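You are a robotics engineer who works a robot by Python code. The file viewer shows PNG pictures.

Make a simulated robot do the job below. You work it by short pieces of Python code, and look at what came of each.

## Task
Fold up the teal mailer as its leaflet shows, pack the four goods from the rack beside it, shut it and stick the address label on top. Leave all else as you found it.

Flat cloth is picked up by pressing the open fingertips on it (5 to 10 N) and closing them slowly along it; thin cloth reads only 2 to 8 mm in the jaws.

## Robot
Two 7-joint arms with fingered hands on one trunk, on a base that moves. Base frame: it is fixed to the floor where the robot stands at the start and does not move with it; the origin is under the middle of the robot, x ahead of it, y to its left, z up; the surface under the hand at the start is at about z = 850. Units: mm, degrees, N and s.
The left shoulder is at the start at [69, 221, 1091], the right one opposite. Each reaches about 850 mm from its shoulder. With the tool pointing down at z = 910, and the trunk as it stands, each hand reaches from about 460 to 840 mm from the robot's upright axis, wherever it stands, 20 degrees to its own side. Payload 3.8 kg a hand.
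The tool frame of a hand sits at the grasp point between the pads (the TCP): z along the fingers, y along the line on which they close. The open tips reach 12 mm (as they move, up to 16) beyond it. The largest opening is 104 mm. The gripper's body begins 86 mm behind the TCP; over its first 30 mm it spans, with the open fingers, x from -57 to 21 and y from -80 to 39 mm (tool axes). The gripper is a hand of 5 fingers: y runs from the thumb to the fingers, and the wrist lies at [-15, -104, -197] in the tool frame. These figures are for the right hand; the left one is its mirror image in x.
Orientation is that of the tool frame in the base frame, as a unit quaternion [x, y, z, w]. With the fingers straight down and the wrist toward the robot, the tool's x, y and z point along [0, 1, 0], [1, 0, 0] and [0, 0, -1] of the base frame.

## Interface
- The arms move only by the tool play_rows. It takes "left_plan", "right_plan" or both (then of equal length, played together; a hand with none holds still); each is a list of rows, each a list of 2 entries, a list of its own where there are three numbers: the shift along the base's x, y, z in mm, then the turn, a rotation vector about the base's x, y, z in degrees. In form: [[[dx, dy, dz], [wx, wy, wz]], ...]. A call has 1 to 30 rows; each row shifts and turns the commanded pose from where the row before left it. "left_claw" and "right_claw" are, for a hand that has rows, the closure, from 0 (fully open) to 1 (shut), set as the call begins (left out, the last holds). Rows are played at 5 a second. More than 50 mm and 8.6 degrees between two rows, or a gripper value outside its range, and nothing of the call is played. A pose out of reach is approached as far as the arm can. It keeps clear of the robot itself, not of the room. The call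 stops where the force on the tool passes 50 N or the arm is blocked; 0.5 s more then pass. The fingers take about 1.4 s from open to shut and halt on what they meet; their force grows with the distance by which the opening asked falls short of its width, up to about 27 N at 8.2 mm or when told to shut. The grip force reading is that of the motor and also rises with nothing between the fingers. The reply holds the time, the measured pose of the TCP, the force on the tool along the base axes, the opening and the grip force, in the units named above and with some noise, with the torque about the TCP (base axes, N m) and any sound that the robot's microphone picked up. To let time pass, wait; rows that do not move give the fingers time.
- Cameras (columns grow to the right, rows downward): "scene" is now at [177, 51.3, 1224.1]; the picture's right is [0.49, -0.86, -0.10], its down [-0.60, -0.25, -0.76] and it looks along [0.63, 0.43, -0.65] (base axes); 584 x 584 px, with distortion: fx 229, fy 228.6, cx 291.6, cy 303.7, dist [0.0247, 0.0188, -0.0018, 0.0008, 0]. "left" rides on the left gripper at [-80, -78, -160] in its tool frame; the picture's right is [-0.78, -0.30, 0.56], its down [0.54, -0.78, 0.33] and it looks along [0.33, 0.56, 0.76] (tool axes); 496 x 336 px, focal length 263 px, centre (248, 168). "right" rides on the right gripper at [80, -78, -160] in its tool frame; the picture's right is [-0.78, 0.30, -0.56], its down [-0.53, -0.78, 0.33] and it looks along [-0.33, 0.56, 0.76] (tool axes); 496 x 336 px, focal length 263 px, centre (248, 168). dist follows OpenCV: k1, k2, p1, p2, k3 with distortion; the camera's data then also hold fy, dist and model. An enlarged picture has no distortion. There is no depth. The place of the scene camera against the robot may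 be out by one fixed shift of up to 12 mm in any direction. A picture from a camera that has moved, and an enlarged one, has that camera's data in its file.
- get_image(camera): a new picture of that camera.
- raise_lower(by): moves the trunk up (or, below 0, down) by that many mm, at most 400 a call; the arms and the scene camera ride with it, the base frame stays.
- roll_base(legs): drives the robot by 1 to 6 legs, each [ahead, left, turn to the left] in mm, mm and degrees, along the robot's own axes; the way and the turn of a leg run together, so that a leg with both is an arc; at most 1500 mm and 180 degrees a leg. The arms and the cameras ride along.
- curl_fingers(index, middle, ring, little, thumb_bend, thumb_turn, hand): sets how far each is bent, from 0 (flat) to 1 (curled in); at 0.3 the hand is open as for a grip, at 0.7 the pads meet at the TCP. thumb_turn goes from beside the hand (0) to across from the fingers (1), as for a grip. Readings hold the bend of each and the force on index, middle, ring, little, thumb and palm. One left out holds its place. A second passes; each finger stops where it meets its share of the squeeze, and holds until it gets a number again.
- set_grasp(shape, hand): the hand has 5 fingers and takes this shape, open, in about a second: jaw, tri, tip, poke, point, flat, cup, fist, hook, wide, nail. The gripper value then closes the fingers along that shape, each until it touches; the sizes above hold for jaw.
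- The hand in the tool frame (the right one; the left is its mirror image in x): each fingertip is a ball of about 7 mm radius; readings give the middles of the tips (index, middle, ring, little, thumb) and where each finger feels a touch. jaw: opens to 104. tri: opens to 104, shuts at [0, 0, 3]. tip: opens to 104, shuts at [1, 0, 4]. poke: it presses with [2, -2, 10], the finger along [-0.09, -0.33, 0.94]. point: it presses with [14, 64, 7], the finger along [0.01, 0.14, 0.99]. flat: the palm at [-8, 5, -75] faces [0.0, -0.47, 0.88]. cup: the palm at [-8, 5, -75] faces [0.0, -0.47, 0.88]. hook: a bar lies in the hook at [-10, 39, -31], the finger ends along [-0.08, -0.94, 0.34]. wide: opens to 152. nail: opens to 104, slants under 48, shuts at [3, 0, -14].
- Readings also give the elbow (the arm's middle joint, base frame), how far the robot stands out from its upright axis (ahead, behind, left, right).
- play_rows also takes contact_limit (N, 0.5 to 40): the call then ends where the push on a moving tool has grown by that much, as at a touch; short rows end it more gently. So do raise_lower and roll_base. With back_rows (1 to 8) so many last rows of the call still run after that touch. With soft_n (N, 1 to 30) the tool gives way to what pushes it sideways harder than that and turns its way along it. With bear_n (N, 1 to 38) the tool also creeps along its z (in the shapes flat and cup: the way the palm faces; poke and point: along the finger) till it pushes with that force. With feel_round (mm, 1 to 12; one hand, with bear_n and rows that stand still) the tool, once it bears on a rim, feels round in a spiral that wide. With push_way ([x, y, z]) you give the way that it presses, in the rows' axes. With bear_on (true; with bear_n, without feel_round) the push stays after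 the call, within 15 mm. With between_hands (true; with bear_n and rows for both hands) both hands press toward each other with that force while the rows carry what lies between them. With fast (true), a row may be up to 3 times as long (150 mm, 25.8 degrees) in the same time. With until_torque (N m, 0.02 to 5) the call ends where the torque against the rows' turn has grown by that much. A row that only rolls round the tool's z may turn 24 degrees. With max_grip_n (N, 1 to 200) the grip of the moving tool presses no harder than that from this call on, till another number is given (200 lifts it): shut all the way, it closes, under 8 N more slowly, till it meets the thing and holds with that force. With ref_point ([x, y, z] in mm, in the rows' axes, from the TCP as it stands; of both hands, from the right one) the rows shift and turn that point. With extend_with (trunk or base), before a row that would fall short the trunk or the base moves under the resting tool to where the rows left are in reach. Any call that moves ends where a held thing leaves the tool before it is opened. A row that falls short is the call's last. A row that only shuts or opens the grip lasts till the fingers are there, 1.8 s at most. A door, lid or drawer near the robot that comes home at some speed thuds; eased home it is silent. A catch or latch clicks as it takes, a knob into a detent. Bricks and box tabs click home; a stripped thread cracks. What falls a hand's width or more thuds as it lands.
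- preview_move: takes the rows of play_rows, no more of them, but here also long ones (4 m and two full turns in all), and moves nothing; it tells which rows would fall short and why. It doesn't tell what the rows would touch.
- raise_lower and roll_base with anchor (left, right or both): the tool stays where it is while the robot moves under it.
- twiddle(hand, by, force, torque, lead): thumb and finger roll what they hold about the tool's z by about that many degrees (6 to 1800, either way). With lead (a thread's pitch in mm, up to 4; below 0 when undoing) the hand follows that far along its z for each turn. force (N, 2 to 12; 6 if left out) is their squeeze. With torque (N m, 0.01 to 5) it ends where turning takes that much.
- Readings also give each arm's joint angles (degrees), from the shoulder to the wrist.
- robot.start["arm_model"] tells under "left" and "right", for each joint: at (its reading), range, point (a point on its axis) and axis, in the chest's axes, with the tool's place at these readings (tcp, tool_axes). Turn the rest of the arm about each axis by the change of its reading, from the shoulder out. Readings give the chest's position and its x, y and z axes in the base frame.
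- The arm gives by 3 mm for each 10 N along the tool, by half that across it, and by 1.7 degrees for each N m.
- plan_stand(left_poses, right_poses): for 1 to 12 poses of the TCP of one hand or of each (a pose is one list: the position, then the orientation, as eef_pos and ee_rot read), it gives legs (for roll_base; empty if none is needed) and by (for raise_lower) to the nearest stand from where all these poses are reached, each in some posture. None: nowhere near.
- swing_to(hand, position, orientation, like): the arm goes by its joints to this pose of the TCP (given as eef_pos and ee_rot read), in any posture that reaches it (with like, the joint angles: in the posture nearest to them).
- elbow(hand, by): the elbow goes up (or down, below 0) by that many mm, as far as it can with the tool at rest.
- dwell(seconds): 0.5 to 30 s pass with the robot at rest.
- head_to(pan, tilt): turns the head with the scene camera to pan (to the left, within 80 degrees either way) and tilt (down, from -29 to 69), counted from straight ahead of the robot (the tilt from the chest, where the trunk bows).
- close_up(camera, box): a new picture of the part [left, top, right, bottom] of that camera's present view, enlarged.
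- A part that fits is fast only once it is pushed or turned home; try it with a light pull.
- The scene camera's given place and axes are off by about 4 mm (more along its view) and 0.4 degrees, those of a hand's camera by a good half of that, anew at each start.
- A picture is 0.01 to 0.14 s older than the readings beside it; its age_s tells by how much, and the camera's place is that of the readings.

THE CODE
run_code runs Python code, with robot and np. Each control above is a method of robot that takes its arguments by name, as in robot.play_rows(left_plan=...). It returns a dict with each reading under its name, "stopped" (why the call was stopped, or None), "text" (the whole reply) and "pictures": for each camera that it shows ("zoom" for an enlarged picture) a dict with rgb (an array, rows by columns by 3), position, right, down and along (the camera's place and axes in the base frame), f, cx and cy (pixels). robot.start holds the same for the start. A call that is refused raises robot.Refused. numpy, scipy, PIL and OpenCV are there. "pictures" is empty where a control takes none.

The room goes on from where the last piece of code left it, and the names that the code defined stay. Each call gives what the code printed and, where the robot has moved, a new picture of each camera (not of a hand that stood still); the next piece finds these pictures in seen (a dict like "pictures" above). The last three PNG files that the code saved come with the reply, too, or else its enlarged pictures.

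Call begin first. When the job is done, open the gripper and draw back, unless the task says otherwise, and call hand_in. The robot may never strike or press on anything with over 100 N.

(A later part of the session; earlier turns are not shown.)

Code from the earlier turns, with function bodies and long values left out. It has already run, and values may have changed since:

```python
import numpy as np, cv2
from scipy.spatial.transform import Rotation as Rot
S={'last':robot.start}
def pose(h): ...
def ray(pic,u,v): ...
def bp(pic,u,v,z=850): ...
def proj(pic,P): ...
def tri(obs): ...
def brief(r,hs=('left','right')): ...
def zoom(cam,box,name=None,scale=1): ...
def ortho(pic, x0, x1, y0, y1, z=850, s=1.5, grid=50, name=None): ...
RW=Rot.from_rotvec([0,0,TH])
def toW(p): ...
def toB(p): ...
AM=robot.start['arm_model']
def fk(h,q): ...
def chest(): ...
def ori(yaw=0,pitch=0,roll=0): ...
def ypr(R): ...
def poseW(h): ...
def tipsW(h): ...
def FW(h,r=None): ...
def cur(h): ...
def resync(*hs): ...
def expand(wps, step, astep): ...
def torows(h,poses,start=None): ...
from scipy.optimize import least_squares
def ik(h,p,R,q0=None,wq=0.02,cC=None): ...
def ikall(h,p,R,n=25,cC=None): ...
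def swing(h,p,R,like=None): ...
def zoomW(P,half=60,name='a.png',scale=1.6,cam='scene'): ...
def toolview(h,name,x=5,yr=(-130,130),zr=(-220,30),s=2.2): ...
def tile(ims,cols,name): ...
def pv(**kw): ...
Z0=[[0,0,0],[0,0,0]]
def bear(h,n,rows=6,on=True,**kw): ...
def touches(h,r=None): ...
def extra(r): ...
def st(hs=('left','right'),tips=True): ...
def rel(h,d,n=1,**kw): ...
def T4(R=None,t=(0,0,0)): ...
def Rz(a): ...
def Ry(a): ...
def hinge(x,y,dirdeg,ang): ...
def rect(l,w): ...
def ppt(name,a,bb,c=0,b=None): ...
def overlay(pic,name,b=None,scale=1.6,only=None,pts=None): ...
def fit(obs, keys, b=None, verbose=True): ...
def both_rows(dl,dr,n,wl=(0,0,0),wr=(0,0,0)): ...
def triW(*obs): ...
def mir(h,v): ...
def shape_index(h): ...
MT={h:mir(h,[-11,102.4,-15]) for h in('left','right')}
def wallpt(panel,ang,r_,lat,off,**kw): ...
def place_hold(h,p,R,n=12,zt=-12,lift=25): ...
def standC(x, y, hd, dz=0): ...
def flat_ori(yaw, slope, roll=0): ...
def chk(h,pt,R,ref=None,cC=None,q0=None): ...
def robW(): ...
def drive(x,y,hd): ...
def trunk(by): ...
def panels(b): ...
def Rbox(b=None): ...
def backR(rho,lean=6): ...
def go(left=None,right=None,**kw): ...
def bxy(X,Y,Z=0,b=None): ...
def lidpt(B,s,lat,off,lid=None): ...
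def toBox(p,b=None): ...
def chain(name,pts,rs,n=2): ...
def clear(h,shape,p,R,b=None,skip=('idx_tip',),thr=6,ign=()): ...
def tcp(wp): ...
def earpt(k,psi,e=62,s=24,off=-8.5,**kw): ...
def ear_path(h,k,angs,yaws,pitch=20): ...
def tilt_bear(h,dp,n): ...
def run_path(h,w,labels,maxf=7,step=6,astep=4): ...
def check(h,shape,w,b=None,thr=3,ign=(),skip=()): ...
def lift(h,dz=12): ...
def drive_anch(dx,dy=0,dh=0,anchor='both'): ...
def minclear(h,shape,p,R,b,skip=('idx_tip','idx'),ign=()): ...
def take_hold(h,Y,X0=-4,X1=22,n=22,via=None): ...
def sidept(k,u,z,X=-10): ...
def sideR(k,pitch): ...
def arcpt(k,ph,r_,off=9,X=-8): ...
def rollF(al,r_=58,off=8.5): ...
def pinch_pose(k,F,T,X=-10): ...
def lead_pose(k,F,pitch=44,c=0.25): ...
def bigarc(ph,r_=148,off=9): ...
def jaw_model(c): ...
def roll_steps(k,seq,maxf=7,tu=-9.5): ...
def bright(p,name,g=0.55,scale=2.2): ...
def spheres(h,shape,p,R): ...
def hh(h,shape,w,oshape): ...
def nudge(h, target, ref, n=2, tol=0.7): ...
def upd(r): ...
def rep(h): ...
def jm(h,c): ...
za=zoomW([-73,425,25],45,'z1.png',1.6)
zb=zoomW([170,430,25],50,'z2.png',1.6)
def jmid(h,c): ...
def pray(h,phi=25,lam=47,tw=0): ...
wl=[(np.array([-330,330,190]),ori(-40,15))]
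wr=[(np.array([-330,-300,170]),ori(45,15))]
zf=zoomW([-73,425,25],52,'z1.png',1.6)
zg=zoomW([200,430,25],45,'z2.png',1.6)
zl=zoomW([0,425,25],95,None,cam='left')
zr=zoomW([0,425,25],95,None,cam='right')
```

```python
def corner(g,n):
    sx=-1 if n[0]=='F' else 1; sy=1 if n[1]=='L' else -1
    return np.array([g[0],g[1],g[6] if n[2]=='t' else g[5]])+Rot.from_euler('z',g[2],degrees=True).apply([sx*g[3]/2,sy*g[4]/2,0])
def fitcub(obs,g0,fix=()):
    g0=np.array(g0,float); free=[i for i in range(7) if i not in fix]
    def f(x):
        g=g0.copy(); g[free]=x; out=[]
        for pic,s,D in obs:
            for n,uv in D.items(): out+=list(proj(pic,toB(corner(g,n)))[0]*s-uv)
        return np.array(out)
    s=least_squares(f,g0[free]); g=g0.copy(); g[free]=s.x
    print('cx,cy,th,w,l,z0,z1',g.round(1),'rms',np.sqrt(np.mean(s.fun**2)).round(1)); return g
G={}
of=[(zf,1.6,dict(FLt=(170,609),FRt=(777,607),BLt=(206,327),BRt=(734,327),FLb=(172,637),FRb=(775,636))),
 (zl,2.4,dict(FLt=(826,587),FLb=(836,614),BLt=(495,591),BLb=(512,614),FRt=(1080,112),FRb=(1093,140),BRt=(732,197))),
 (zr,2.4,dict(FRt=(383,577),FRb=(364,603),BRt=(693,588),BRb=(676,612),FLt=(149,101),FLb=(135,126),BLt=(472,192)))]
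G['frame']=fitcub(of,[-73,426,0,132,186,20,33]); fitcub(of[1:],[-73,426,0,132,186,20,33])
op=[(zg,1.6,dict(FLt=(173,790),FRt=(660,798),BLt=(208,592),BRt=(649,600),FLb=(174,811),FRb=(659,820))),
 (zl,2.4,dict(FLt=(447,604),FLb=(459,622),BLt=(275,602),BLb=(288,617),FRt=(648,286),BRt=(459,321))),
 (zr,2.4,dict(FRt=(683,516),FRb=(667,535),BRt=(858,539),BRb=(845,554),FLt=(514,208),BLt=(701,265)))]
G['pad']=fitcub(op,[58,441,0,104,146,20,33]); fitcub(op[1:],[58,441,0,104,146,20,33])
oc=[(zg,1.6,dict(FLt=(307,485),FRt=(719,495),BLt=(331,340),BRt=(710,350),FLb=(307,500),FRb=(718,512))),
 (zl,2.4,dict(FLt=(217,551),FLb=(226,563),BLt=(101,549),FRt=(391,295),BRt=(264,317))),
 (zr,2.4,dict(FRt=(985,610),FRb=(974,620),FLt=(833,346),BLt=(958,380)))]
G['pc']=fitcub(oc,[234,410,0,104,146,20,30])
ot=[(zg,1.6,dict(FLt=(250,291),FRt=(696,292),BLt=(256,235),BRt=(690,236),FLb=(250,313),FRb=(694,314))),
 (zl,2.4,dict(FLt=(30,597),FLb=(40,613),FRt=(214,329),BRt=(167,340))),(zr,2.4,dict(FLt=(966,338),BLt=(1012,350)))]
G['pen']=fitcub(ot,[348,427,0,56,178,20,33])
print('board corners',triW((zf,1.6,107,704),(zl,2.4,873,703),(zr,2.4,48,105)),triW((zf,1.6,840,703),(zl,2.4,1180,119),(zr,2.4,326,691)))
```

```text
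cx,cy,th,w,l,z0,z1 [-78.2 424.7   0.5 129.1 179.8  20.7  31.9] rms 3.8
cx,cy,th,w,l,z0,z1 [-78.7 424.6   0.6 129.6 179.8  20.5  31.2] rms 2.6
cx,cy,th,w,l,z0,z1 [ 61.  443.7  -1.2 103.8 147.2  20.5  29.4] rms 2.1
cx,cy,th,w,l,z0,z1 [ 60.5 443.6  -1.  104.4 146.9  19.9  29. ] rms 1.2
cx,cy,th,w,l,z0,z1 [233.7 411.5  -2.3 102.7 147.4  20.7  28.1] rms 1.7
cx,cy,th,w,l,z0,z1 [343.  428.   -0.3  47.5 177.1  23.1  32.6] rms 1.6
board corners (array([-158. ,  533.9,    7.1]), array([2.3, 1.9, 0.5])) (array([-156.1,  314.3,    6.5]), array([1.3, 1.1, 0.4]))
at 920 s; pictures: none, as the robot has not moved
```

```python
def pray(h,phi=20,lam=47,roll=9):
    sg=-1 if h=='left' else 1
    l=np.radians(lam); f=np.radians(phi)
    dt=np.array([0,np.cos(l),np.sin(l)]); nt=np.array([0,-np.sin(l),np.cos(l)]); xt=np.array([1.,0,0])
    dw=np.array([np.sin(f),0,-np.cos(f)]); nw=np.array([0,sg,0.]); xw=np.cross(dw,nw)
    R=Rot.from_matrix(np.c_[xw,dw,nw]@np.c_[xt,dt,nt].T)
    return Rot.from_rotvec(dw*np.radians(roll)*sg)*R
for h in ('left','right'):
    R=pray(h); C,rr,nm=spheres(h,'flat',-R.apply(MT[h]),R)
    print({n:c.round().tolist() for n,c in zip(nm,C) if n.endswith('tip') or n in('wrist','cam')})
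sel=C[:,2]<80; print('outermost below 80:',(C[sel,1]-rr[sel]).min())
st()
g=G['frame']
PL=np.array([-110,g[1]+150,120]); PR=np.array([-110,g[1]-150,120])
for h,P in(('left',PL),('right',PR)):
    print(h,np.degrees((pray(h)*poseW(h)[1].inv()).magnitude()))
    for q0 in ([45,10,-30,90,20,-90,120],S['last'][h+'_joint angles']):
        print(chk(h,P,pray(h),MT[h],q0=q0))
pv(left=[(PL,pray('left'),MT['left'])],right=[(PR,pray('right'),MT['right'])])
```

```text
{'wrist': [-93.0, -27.0, 257.0], 'cam': [-26.0, -25.0, 234.0], 'idx_tip': [17.0, -0.0, 18.0], 'mid_tip': [0.0, 0.0, -0.0], 'ring_tip': [-25.0, 1.0, 1.0], 'lit_tip': [-52.0, -12.0, 17.0], 'th_tip': [30.0, -3.0, 69.0]}
{'wrist': [-93.0, 27.0, 257.0], 'cam': [-26.0, 25.0, 234.0], 'idx_tip': [17.0, 0.0, 18.0], 'mid_tip': [0.0, 0.0, -0.0], 'ring_tip': [-25.0, -1.0, 1.0], 'lit_tip': [-52.0, 12.0, 17.0], 'th_tip': [30.0, 3.0, 69.0]}
outermost below 80: -10.470395384864219
t 920.3 
  left p [-289.4  750.6  189.6] ypr [-40.   14.7  -0. ] F [ 0.2 -0.  -0.7] w 103.9 ff [0.0, 0.0, 0.1, 0.0, 0.0, 0.1] q [-4, 41, 37, 128, 83, -87, -26]
     idx [-249.3  710.   201.6] mid [-237.7  721.7  200.7] ring [-226.5  734.4  203.7] lit [-223.3  751.1  221.9] thumb [-333.4  787.9  172.4] touch {}
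  right p [-290.5  122.4  172.8] ypr [45.2 14.8 -0.1] F [-0.5 -0.3  0.4] w 25.7 ff [0.1, 0.0, 0.0, 0.0, 0.0, 0.1] q [40, 114, -49, 128, 145, -28, -59]
     idx [-281.1  141.1  173.1] mid [-267.6  129.   175. ] ring [-256.9  117.9  177.7] lit [-246.6  106.   189.7] thumb [-303.9  108.3  164.2] touch {}
left 135.91625100622235
[50, 11, -25, 98, 27, -112, 131] e=0 elbow [-419.  690.  174.] wrist [-204.  547.  378.]
[50, 11, -25, 98, 27, -112, 131] e=0 elbow [-419.  690.  174.] wrist [-204.  547.  378.]
right 140.2907441886269
[50, 11, -25, 98, 27, -112, 130] e=0 elbow [-420.  161.  174.] wrist [-204.  302.  378.]
[-62, 144, 64, 98, 92, -60, 159] e=0 elbow [-409.   53.  447.] wrist [-204.  302.  378.]
PV 17 rows: every row is in reach
at 920 s; pictures: scene
```

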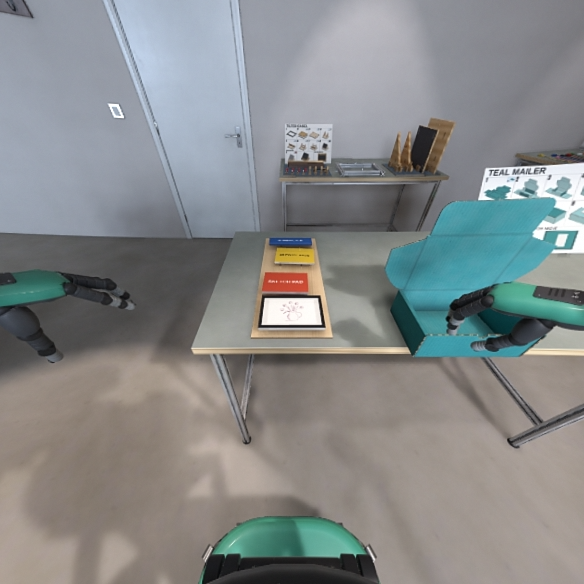

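```python
trunk(60)
PL=np.array([-190,g[1]+170,120]); PR=np.array([-190,g[1]-150,120])
wl=[(PL,pray('left'),MT['left'])]; wr=[(PR,pray('right'),MT['right'])]
c1=check('left','jaw',wl,thr=20); c2=check('right','jaw',wr,thr=20)
if not c1 and not c2 and pv(left=wl,right=wr):
    go(left=wl,right=wr,step=20,astep=6)
    upd(robot.set_grasp(shape='flat',hand='left')); upd(robot.set_grasp(shape='flat',hand='right'))
    st(); print(toW(S['last']['left_elbow']),toW(S['last']['right_elbow']),S['last']['left_bend'])
```

```text
chest [-697.8  425.8  422.4]
CHK 28 {}
CHK 29 {}
PV 17 rows: left hand would fall short: row 7 (row 7: joint 4 at its end (1 is at the shoulder); short by 19.0 mm and 8.0 degrees; another posture of the arm reaches the last pose; with extend_with the robot looks for a place from which the rows are in reach) | right hand would fall short: row 7 (row 7: joint 4 at its end (1 is at the shoulder); short by 19.0 mm and 8.0 degrees; another posture of the arm reaches the last pose; with extend_with the robot looks for a place from which the rows are in reach)
at 922 s; pictures: scene, right, left
```

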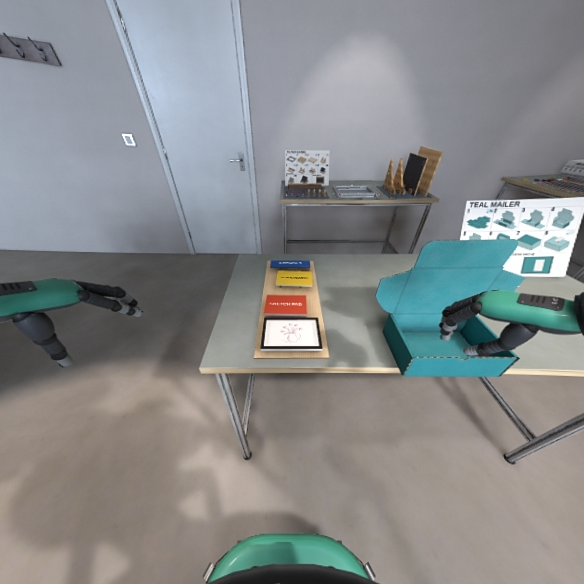

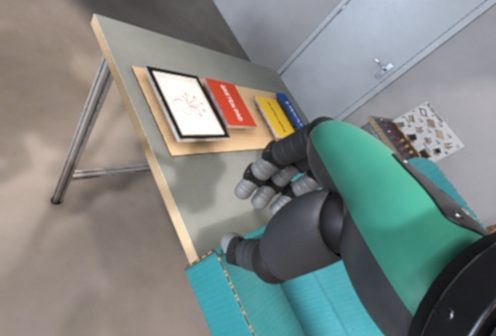

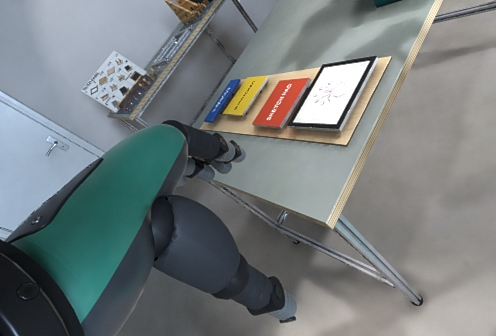

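```python
PL=np.array([-120,g[1]+150,125]); PR=np.array([-120,g[1]-150,125])
wl=[(np.array([-165,g[1]+150,200]),ori(-30,10)),(PL,pray('left'),MT['left'])]; wr=[(np.array([-165,g[1]-150,200]),ori(30,10)),(PR,pray('right'),MT['right'])]
c1=check('left','jaw',wl,thr=20); c2=check('right','jaw',wr,thr=20)
if not c1 and not c2 and pv(left=wl,right=wr):
    go(left=wl,right=wr,step=20,astep=6)
    upd(robot.set_grasp(shape='flat',hand='left')); upd(robot.set_grasp(shape='flat',hand='right'))
    st(); print(toW(S['last']['left_elbow']),toW(S['last']['right_elbow']),S['last']['left_bend'])
```

```text
CHK 45 {}
CHK 43 {}
PV 21 rows: every row is in reach
t 931.2 
  left p [-115.4  491.7  189.6] ypr [ 79.8 -42.7 -27.5] F [0.1 0.4 0.9] w 0.2 ff [0.1, 0.0, 0.0, 0.1, 0.0, 0.0] q [42, 13, -27, 97, 26, -104, 130]
     idx [-99.1 574.2 142.9] mid [-118.8  579.3  125.6] ring [-141.5  572.9  128.5] lit [-168.2  558.8  142.7] thumb [-86.  570.4 195.6] touch {}
  right p [-117.6  357.   190.2] ypr [-79.8 -42.6  27.2] F [ 0.  -0.5  0.1] w 96.1 ff [0.0, 0.0, 0.0, 0.0, 0.1, 0.1] q [49, 22, -38, 97, 38, -99, 138]
     idx [-101.6  273.3  144.4] mid [-119.9  275.5  127. ] ring [-142.4  283.6  129.1] lit [-169.1  294.6  144.3] thumb [-83.4 280.9 199.9] touch {}
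[-453.2  695.3  213.6] [-443.   108.2  246.5] [0.02, 0.0, 0.0, 0.03, 0.32, 0.0]
at 931 s; pictures: scene, right, left
```

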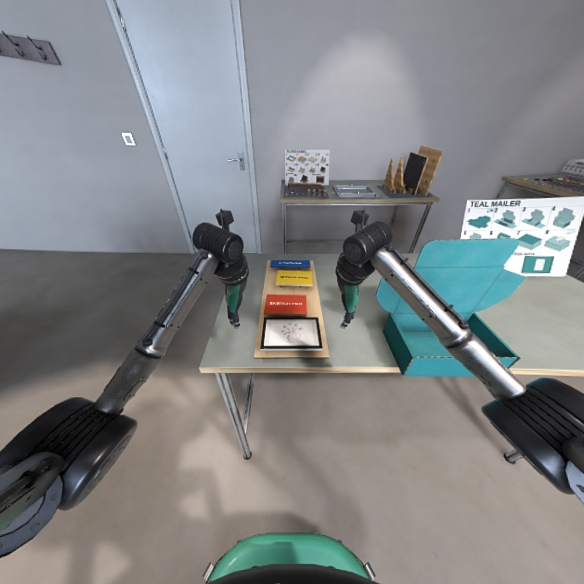

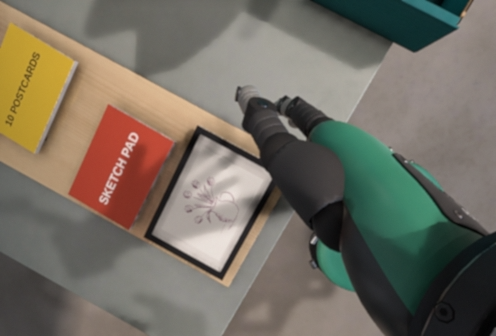

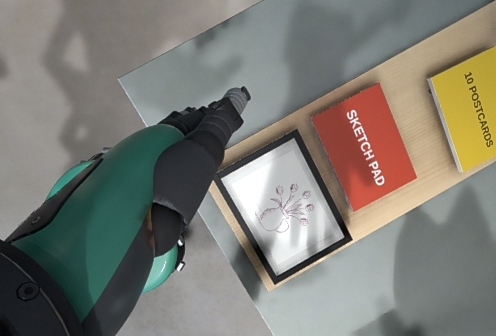

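```python
T={'left':[],'right':[]}
for i in range(5):
    r=upd(robot.dwell(seconds=0.5))
    for h in T: T[h].append(r[h+'_fingertips'])
TF={h:np.mean(T[h],0) for h in T}; print(TF, np.std(T['left'],0).max())
for roll in (9,0,-4,-8):
  for phi in (20,25):
    print(roll,phi,[ (pray(h,phi,47,roll).apply(TF[h]-TF[h][1])).round(0).tolist() for h in T])
```

```text
{'left': array([[-11.8,  93.1, -19.9],
       [ 11.6, 106.4, -18.6],
       [ 32.7,  96.8, -24.1],
       [ 55. ,  73.2, -33. ],
       [-40.6,  56.5, -47.4]]), 'right': array([[ 11.6,  95.7, -23.8],
       [-11. , 106.6, -19.3],
       [-31.7,  97.7, -24.1],
       [-55.5,  76.2, -35.5],
       [ 41.4,  55.9, -47.1]])} 0.5600000000000023
9 20 [[[20.0, -5.0, 18.0], [0.0, 0.0, 0.0], [-23.0, -7.0, 3.0], [-50.0, -21.0, 17.0], [32.0, -8.0, 70.0]], [[18.0, 1.0, 18.0], [0.0, 0.0, 0.0], [-22.0, 6.0, 2.0], [-51.0, 18.0, 16.0], [33.0, 10.0, 70.0]]]
9 25 [[[18.0, -5.0, 19.0], [0.0, 0.0, 0.0], [-23.0, -7.0, 1.0], [-51.0, -21.0, 13.0], [26.0, -8.0, 73.0]], [[16.0, 1.0, 19.0], [0.0, 0.0, 0.0], [-22.0, 6.0, 0.0], [-52.0, 18.0, 12.0], [26.0, 10.0, 73.0]]]
0 20 [[[19.0, -9.0, 17.0], [0.0, 0.0, 0.0], [-23.0, -3.0, 3.0], [-52.0, -14.0, 16.0], [30.0, -17.0, 70.0]], [[18.0, 5.0, 18.0], [0.0, 0.0, 0.0], [-23.0, 3.0, 2.0], [-53.0, 11.0, 15.0], [30.0, 18.0, 70.0]]]
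0 25 [[[17.0, -9.0, 19.0], [0.0, 0.0, 0.0], [-24.0, -3.0, 1.0], [-53.0, -14.0, 12.0], [24.0, -17.0, 72.0]], [[16.0, 5.0, 19.0], [0.0, 0.0, 0.0], [-23.0, 3.0, -0.0], [-54.0, 11.0, 11.0], [24.0, 18.0, 72.0]]]
-4 20 [[[18.0, -10.0, 17.0], [0.0, 0.0, 0.0], [-24.0, -2.0, 3.0], [-53.0, -11.0, 16.0], [29.0, -20.0, 69.0]], [[17.0, 6.0, 18.0], [0.0, 0.0, 0.0], [-23.0, 2.0, 2.0], [-54.0, 8.0, 15.0], [29.0, 22.0, 69.0]]]
-4 25 [[[16.0, -10.0, 19.0], [0.0, 0.0, 0.0], [-24.0, -2.0, 1.0], [-54.0, -11.0, 11.0], [23.0, -20.0, 71.0]], [[16.0, 6.0, 19.0], [0.0, 0.0, 0.0], [-23.0, 2.0, -0.0], [-55.0, 8.0, 10.0], [23.0, 22.0, 71.0]]]
-8 20 [[[17.0, -12.0, 17.0], [0.0, 0.0, 0.0], [-24.0, -0.0, 3.0], [-54.0, -8.0, 16.0], [28.0, -24.0, 69.0]], [[17.0, 8.0, 17.0], [0.0, 0.0, 0.0], [-23.0, 0.0, 2.0], [-54.0, 5.0, 15.0], [28.0, 25.0, 68.0]]]
-8 25 [[[16.0, -12.0, 18.0], [0.0, 0.0, 0.0], [-24.0, -0.0, 1.0], [-55.0, -8.0, 11.0], [21.0, -24.0, 71.0]], [[15.0, 8.0, 19.0], [0.0, 0.0, 0.0], [-23.0, 0.0, -0.0], [-55.0, 5.0, 10.0], [22.0, 25.0, 71.0]]]
at 934 s; pictures: scene, right
```

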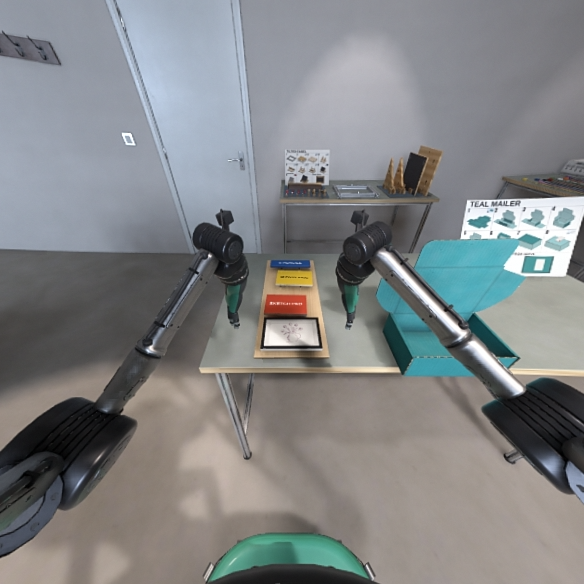

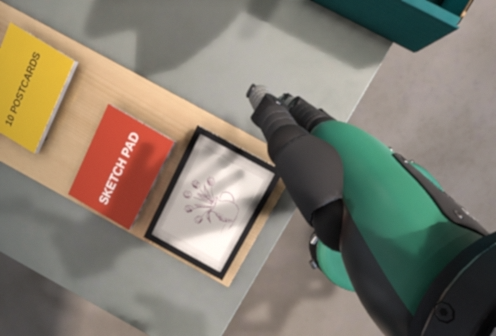

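```python
MA={h:TF[h][1].copy() for h in TF}
def PR_(h,yaw=0): return Rot.from_euler('z',yaw,degrees=True)*pray(h,22,41,-5)
print([ (PR_(h).apply(TF[h]-TF[h][1])).round(0).tolist() for h in TF])
def two(cx,cy,z,half,yaw=0,dx=12):
    Rz_=Rot.from_euler('z',yaw,degrees=True)
    return {h:(np.array([cx,cy,z])+Rz_.apply([dx,sg*half,0]),PR_(h,yaw),MA[h]) for h,sg in(('left',1),('right',-1))}
def go2(*ws,**kw): return go(left=[w['left'] for w in ws],right=[w['right'] for w in ws],**kw)
def pv2(*ws): return pv(left=[w['left'] for w in ws],right=[w['right'] for w in ws])
def tip2():
    for h in('left','right'):
        p,R=poseW(h); r=S['last']; print('  ',h,'mid',(p+R.apply(MA[h])).round(1),'F',FW(h),r[h+'_finger forces'],touches(h))
g=G['frame']
w1=two(g[0],g[1],75,112,g[2]); w2=two(g[0],g[1],26,109,g[2])
if pv2(w1,w2,two(g[0],g[1],26,92,g[2]),two(g[0],g[1],115,92,g[2])):
    go2(w1,step=15); go2(w2,step=8,contact_limit=4,hold=2); tip2()
    zoomW([-73,425,40],55,'z1.png',1.6)
```

```text
[[[17.0, -10.0, 19.0], [0.0, 0.0, 0.0], [-24.0, -0.0, 2.0], [-54.0, -7.0, 15.0], [26.0, -16.0, 72.0]], [[16.0, 6.0, 19.0], [0.0, 0.0, 0.0], [-23.0, 0.0, 1.0], [-54.0, 4.0, 14.0], [26.0, 17.0, 72.0]]]
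PV 8 rows: every row is in reach
   left mid [-66.6 533.1  27.7] F [-0.1 -0.5  0. ] [0.0, 0.0, 0.0, 0.0, 0.0, 0.0] {}
   right mid [-65.  315.1  27.3] F [ 0.5 -0.7  0.3] [0.0, 0.1, 0.1, 0.0, 0.0, 0.0] {}
at 938 s; pictures: scene, right, left, z1.png
```

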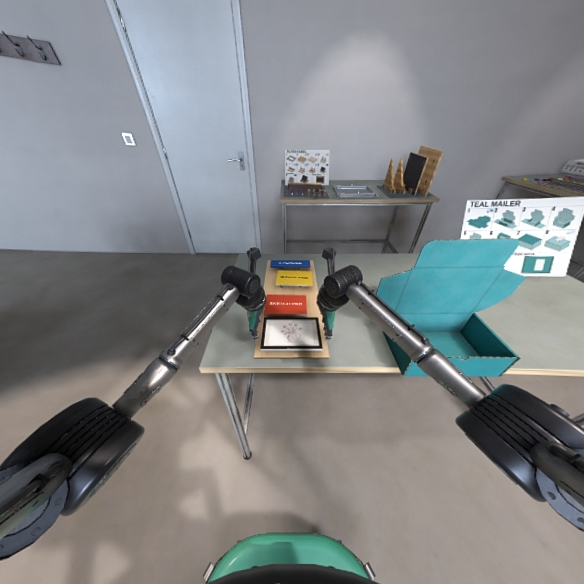

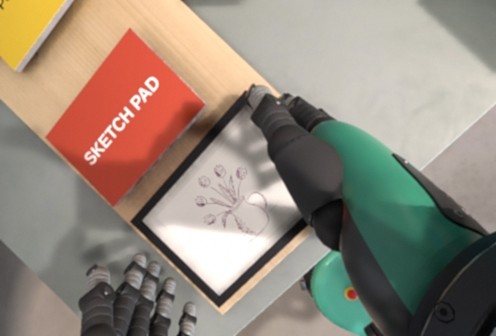

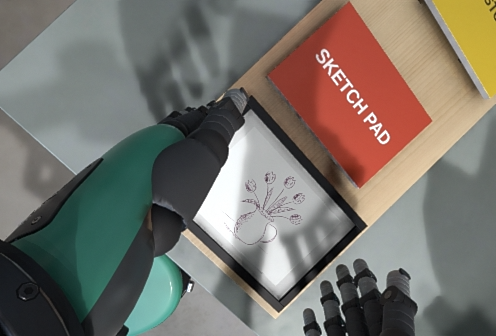

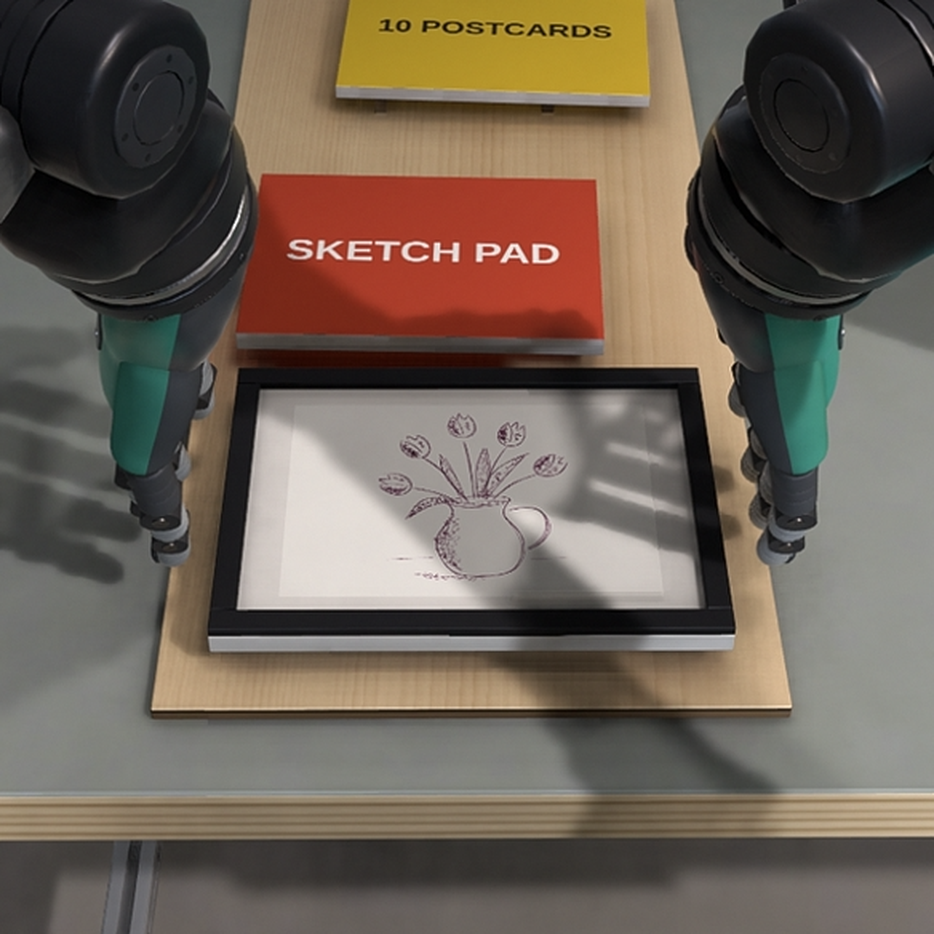

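```python
for half in (101,98,96,94.5,93):
    go2(two(g[0],g[1],24,half,g[2]),step=2,hold=2); print(half); tip2()
    if min(abs(FW('left')[1]),abs(FW('right')[1]))>7: break
HALF=half
za=zoomW([g[0],g[1]+92,28],70,None,cam='right'); zb=zoomW([g[0],g[1]-92,28],70,None,cam='left')
tile([bright(za,None,0.7,1.5),bright(zb,None,0.7,1.5)],2,'z1.png')
```

```text
101
   left mid [-67.2 525.3  25.3] F [-0.1  0.2 -0.2] [0.0, 0.1, 0.1, 0.0, 0.0, 0.0] {}
   right mid [-65.1 323.   27. ] F [-0.2  0.3 -0.7] [0.1, 0.0, 0.0, 0.1, 0.0, 0.0] {}
98
   left mid [-66.6 521.8  26.1] F [-0.   0.7  0.4] [0.1, 0.1, 0.1, 0.1, 0.0, 0.0] {}
   right mid [-67.1 325.8  25.5] F [ 0.1  0.2 -0.3] [0.0, 0.2, 0.0, 0.0, 0.0, 0.0] {}
96
   left mid [-67.2 521.6  24.5] F [-0.2  0.6 -0.2] [0.0, 0.0, 0.0, 0.1, 0.1, 0.0] {}
   right mid [-65.5 327.9  25.9] F [-0.4 -0.  -0.3] [0.0, 0.3, 0.3, 0.0, 0.0, 0.0] {}
94.5
   left mid [-66.7 518.6  25.2] F [-0.4  1.5  0.4] [0.1, 0.6, 0.6, 0.0, 0.0, 0.0] {'mid': [-65.9, 512.4, 25.8], 'ring': [-89.3, 512.4, 26.9]}
   right mid [-64.1 327.8  25.1] F [ 0.4 -2.2  0.6] [0.0, 0.7, 0.8, 0.0, 0.0, 0.0] {'mid': [-64.0, 333.2, 25.7], 'ring': [-87.7, 333.1, 27.1]}
93
   left mid [-66.7 518.   25. ] F [ 0.2  2.9 -0.6] [0.1, 1.3, 1.5, 0.0, 0.1, 0.0] {'mid': [-65.9, 513.7, 26.1], 'ring': [-89.8, 514.0, 27.5]}
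   right mid [-64.8 329.1  26. ] F [-0.4 -3.4 -0.8] [0.0, 1.5, 1.7, 0.1, 0.0, 0.0] {'mid': [-65.1, 334.1, 25.9], 'ring': [-89.4, 333.0, 28.1]}
at 943 s; pictures: scene, right, left, z1.png
```

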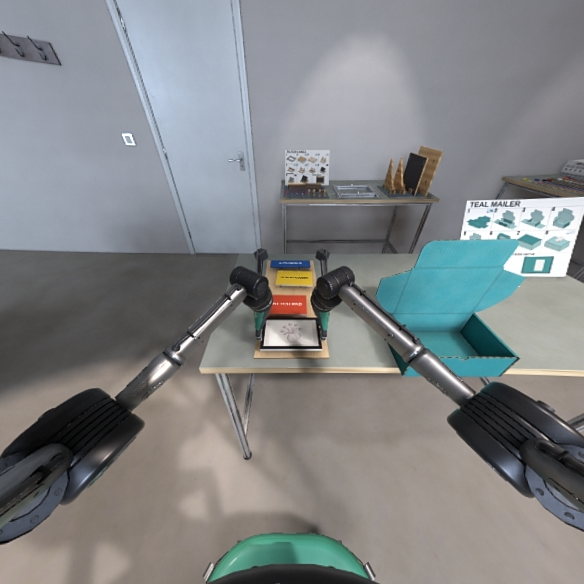

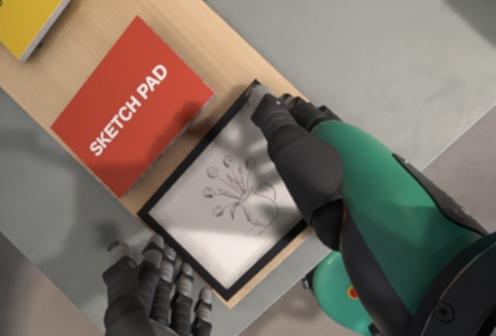

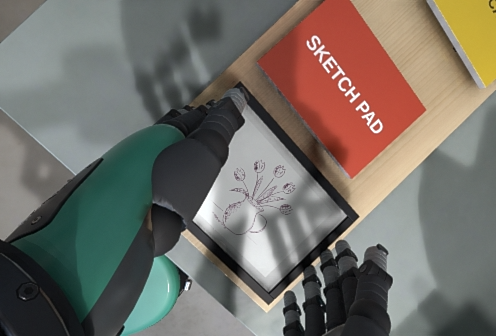

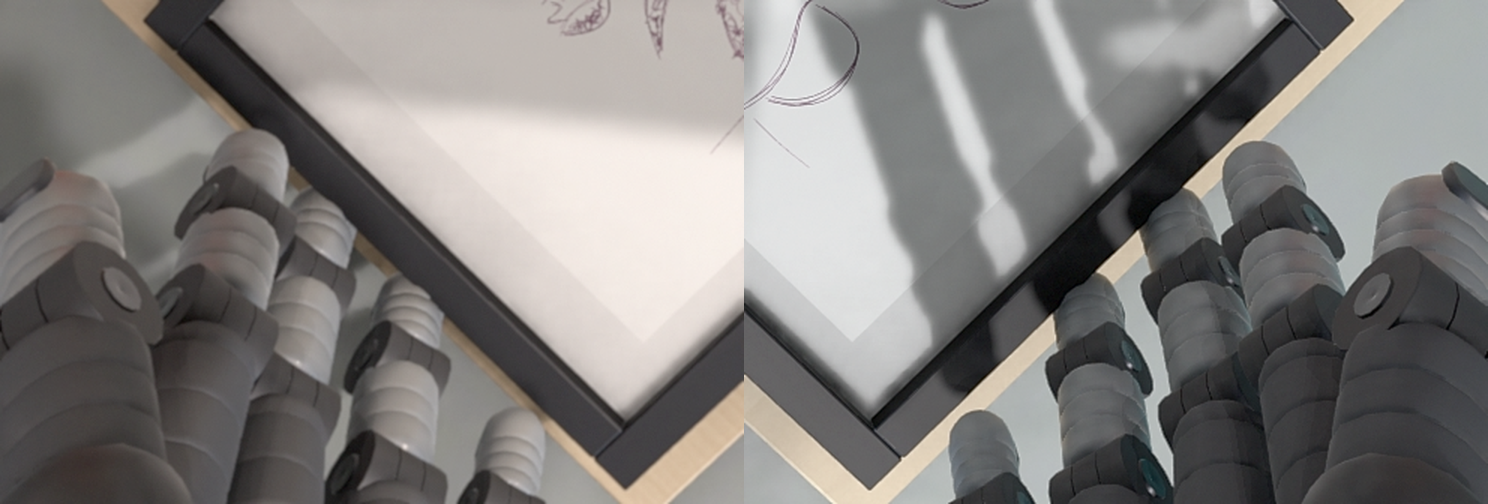

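```python
for half in (91,89,87.5):
    go2(two(g[0],g[1],23.5,half,g[2]),step=2,hold=2); print(half); tip2()
    if min(abs(FW('left')[1]),abs(FW('right')[1]))>8.5: break
HALF=half
go2(two(g[0],g[1],35,HALF,g[2]),step=3,hold=4); tip2()
zoomW([-73,425,40],55,'z1.png',1.6)
```

```text
91
   left mid [-67.5 518.1  24.8] F [-0.2  5.8  0.1] [0.0, 2.6, 3.2, 0.0, 0.0, 0.1] {'mid': [-66.1, 513.2, 26.0], 'ring': [-91.2, 513.6, 27.8]}
   right mid [-64.3 329.   25.3] F [-0.6 -5.9  0.4] [0.1, 2.7, 3.1, 0.1, 0.1, 0.1] {'mid': [-64.0, 333.9, 27.5], 'ring': [-88.1, 333.2, 28.4]}
89
   left mid [-66.8 517.1  25.5] F [ 0.6  7.9 -0.8] [0.1, 3.5, 3.7, 0.0, 0.1, 0.1] {'mid': [-66.4, 514.4, 27.8], 'ring': [-89.6, 513.8, 28.5]}
   right mid [-64.7 329.4  25.2] F [ 0.9 -7.5 -0.6] [0.1, 3.3, 3.6, 0.1, 0.0, 0.1] {'mid': [-64.9, 334.6, 26.4], 'ring': [-88.6, 333.7, 27.2]}
87.5
   left mid [-67.4 518.1  24.5] F [-0.3  8.6 -0.7] [0.0, 4.0, 5.3, 0.1, 0.0, 0.0] {'mid': [-67.0, 514.7, 26.2], 'ring': [-91.5, 514.0, 27.8]}
   right mid [-64.5 330.1  26.3] F [-0.  -9.3  0. ] [0.0, 3.9, 5.1, 0.1, 0.0, 0.1] {'mid': [-65.0, 334.9, 28.8], 'ring': [-88.2, 334.3, 28.7]}
  !! off target right 7.4 1.3
   left mid [-66.  519.   37.5] F [-0.2  9.5  0.4] [0.0, 4.6, 5.1, 0.1, 0.1, 0.0] {'mid': [-65.0, 514.9, 38.7], 'ring': [-89.2, 514.0, 39.4]}
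   right mid [-64.  328.6  37.3] F [ 0.1 -9.4 -0.9] [0.1, 4.7, 4.9, 0.1, 0.0, 0.1] {'mid': [-64.4, 333.3, 38.8], 'ring': [-87.8, 333.5, 38.0]}
at 949 s; pictures: scene, right, left, z1.png
```

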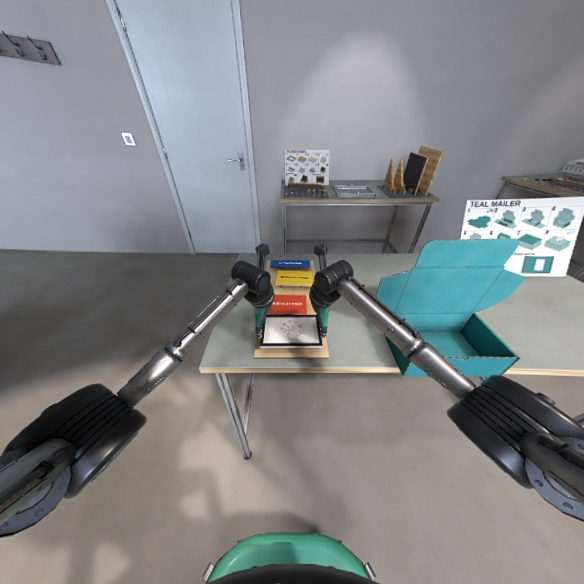

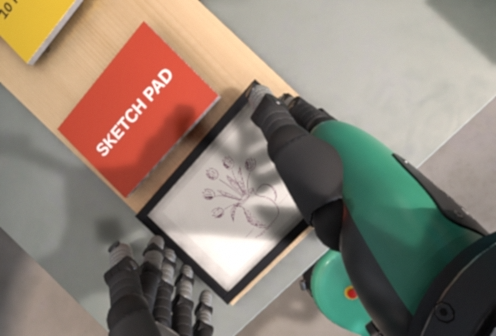

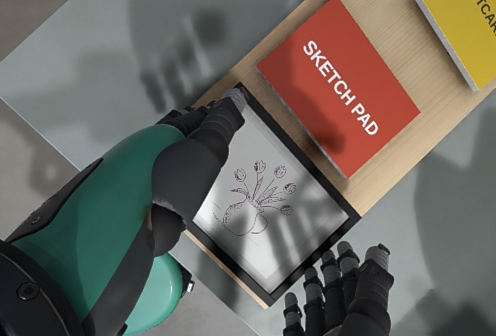

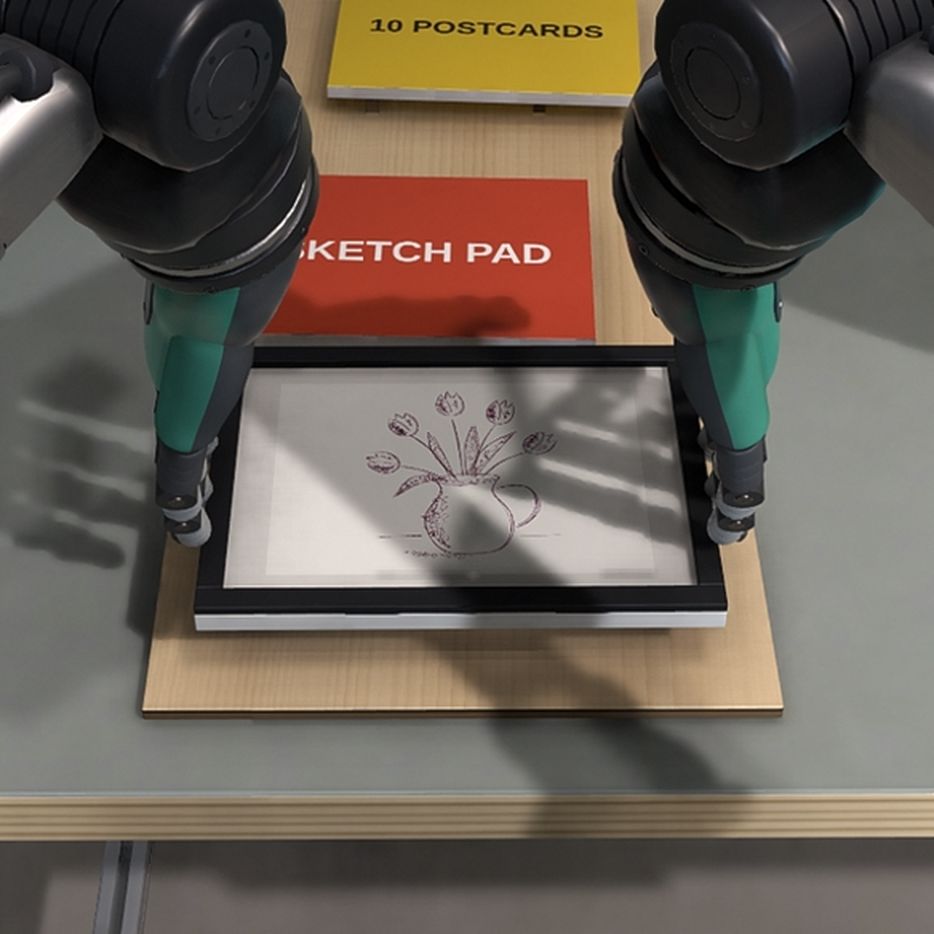

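```python
def rel2(d,n=None,dl=(0,0,0),dr=(0,0,0),hold=0,**kw):
    d=np.array(d,float); n=n or max(1,int(np.ceil(np.linalg.norm(d)/8)))
    L=[[RW.apply((d+dl)/n).tolist(),[0,0,0]]]*n+[Z0]*hold; R_=[[RW.apply((d+dr)/n).tolist(),[0,0,0]]]*n+[Z0]*hold
    r=upd(robot.play_rows(left_plan=L,right_plan=R_,**kw)); resync(); extra(r); return r
rel2((0,0,40),n=6); tip2()
if abs(FW('left')[1])>7:
    rel2((0,0,40),n=6,hold=2); tip2()
    x0,y0,h0=robW()
    r=upd(robot.roll_base(legs=[[-65,0,0]])); extra(r); tip2()
    if abs(FW('left')[1])>7:
        r=upd(robot.roll_base(legs=[[0,-425,0]])); extra(r); tip2(); print(robW())
        zoomW([-125,0,70],70,'z1.png',1.6)
```

```text
left mid [-67.2 517.9  78. ] F [-0.4 10.8 -1.3] [0.1, 4.7, 5.3, 0.0, 0.0, 0.1] {'mid': [-66.1, 514.2, 79.1], 'ring': [-90.3, 514.3, 78.8]}
   right mid [-65.1 329.7  77.5] F [ -0.2 -10.2  -0.6] [0.0, 5.0, 4.8, 0.0, 0.1, 0.0] {'mid': [-65.1, 334.3, 78.2], 'ring': [-88.8, 333.9, 79.2]}
   left mid [-64.3 517.8 118. ] F [-0.3 10.7 -1.5] [0.1, 4.1, 6.0, 0.0, 0.0, 0.0] {'mid': [-63.3, 513.2, 119.6], 'ring': [-87.9, 513.2, 120.9]}
   right mid [-64.  329.1 117.1] F [-0.5 -9.5 -0.5] [0.1, 5.1, 5.0, 0.1, 0.0, 0.0] {'mid': [-63.3, 334.7, 117.8], 'ring': [-89.2, 333.2, 117.6]}
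   left mid [-130.3  517.2  117.8] F [ 1.  10.5 -0.7] [0.0, 4.1, 6.3, 0.0, 0.0, 0.0] {'mid': [-130.1, 513.5, 120.5], 'ring': [-153.1, 513.0, 119.4]}
   right mid [-128.   329.   118.1] F [  0.6 -11.3  -1.2] [0.1, 5.0, 5.5, 0.0, 0.1, 0.0] {'mid': [-127.8, 333.7, 118.4], 'ring': [-150.6, 333.6, 119.4]}
   left mid [-130.8  101.   117.6] F [ 0.7 10.  -0.9] [0.1, 4.0, 6.2, 0.0, 0.1, 0.0] {'mid': [-130.6, 96.9, 120.2], 'ring': [-154.2, 96.1, 120.4]}
   right mid [-129.1  -88.   118.5] F [  0.1 -10.8  -0.4] [0.0, 5.2, 4.9, 0.1, 0.1, 0.1] {'mid': [-129.1, -83.2, 119.1], 'ring': [-152.7, -83.5, 119.7]}
(np.float64(-747.174344251837), np.float64(10.324319345098212), np.float64(0.48433944884222413))
at 958 s; pictures: scene, right, left, z1.png
```

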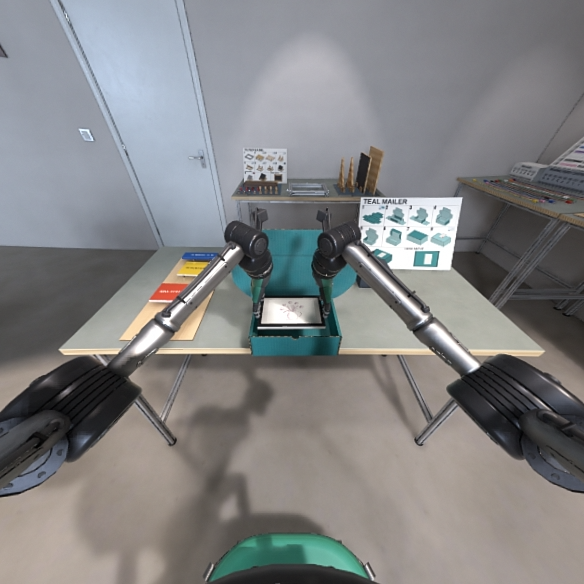

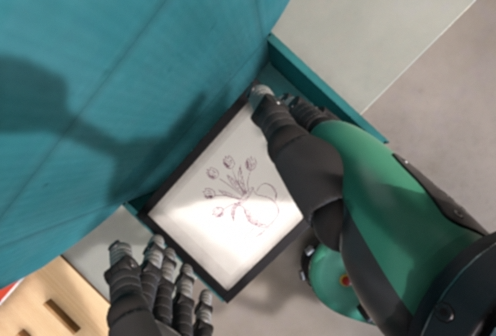

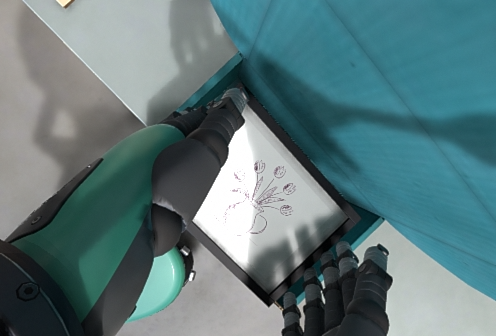

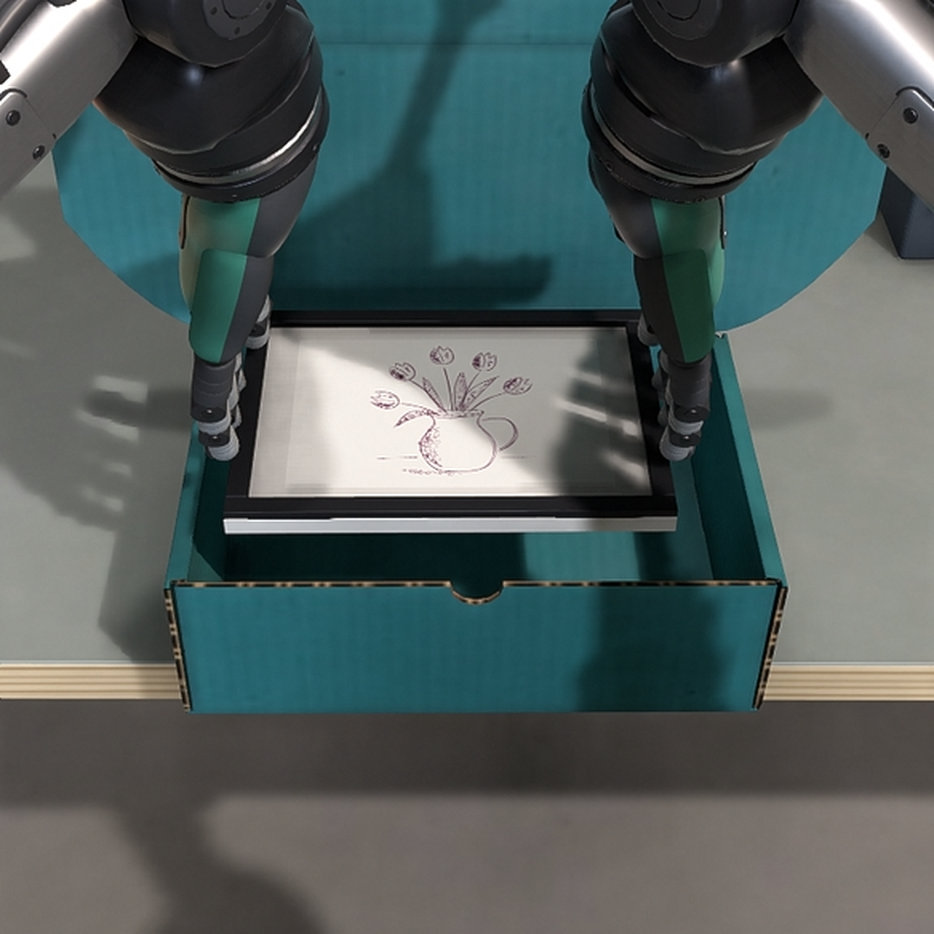

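```python
z1=zoomW([-125,0,70],70,None)
b=fit([(z1,1.6,[('F',80.5,124,0,780,581),('F',80.5,-124,0,176,584),('F',0,124,-1.5,755,709),('F',0,-124,-1.5,189,711),('F',69,0,0,477,599)])],['x','y','th'])
gf=fitcub([(z1,1.6,dict(FLt=(224,508),FRt=(677,505),FLb=(225,533),FRb=(675,530)))],[-142,6,0.5,130,180,113,124],fix=(3,4,5,6))
overlay(z1,'z1.png',b=b,scale=1.6,pts=[corner(gf,n) for n in ('FLt','FRt','BLt','BRt')])
```

```text
{'x': -124.5, 'y': -1.9, 'th': 0.5} res px [-3. -0. -0. -1. -2.  0.  6.  1. -1.  2.]
cx,cy,th,w,l,z0,z1 [-138.6    9.     0.8  130.   180.   113.   124. ] rms 2.1
at 958 s; pictures: z1.png
```

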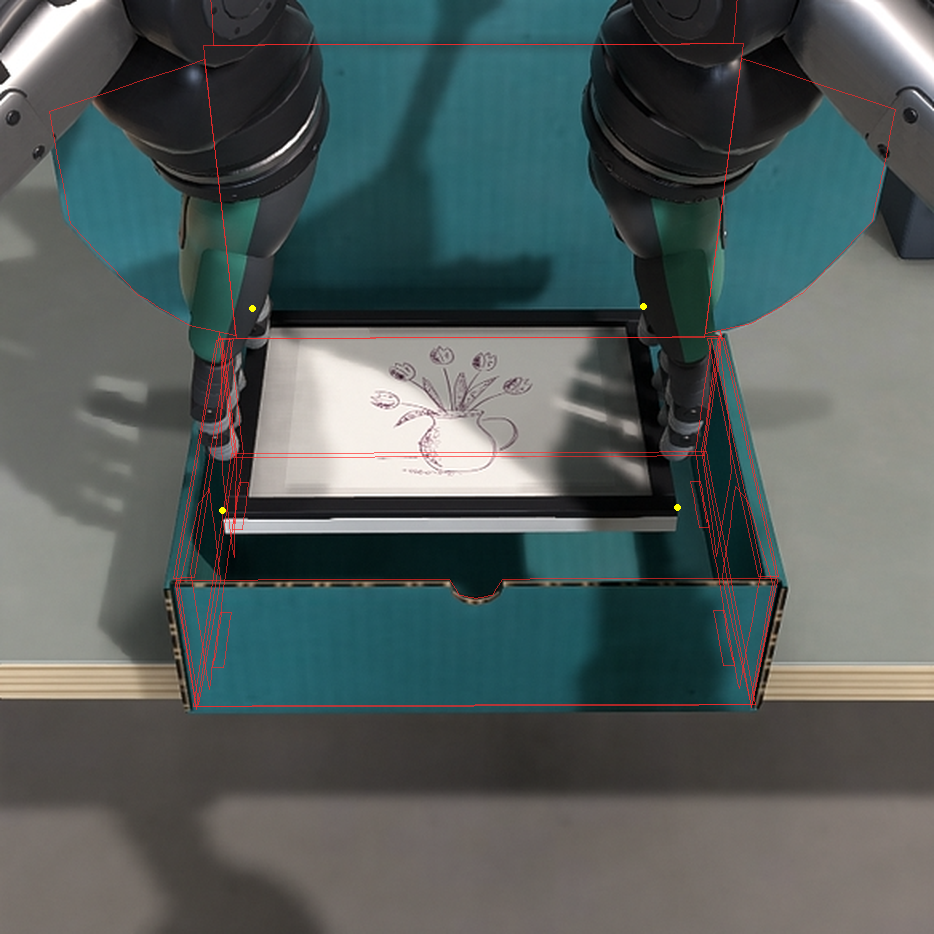

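```python
rel2((19,-10.3,0),n=4,hold=1); tip2()
r=rel2((0,0,-55),n=12,hold=1,contact_limit=4); tip2()
zoomW([-125,0,50],62,'z1.png',1.6)
```

```text
left mid [-112.4   91.8  118.2] F [-0.6  9.5 -0.9] [0.0, 4.2, 6.0, 0.0, 0.1, 0.1] {'mid': [-111.2, 87.4, 119.7], 'ring': [-135.5, 87.3, 119.8]}
   right mid [-110.9  -99.6  119.1] F [  1.2 -10.2  -0.5] [0.0, 4.9, 5.2, 0.0, 0.0, 0.0] {'mid': [-111.2, -94.9, 120.7], 'ring': [-135.1, -94.3, 121.1]}
   left mid [-112.2   92.5   64. ] F [-0.1 10.4 -0.6] [0.0, 4.5, 5.8, 0.0, 0.0, 0.0] {'mid': [-111.4, 88.0, 65.5], 'ring': [-136.8, 87.8, 65.6]}
   right mid [-109.3  -98.2   62.6] F [  0.2 -10.   -1.1] [0.0, 5.1, 5.1, 0.1, 0.1, 0.0] {'mid': [-109.5, -92.1, 62.9], 'ring': [-134.1, -92.9, 63.1]}
at 963 s; pictures: scene, right, left, z1.png
```

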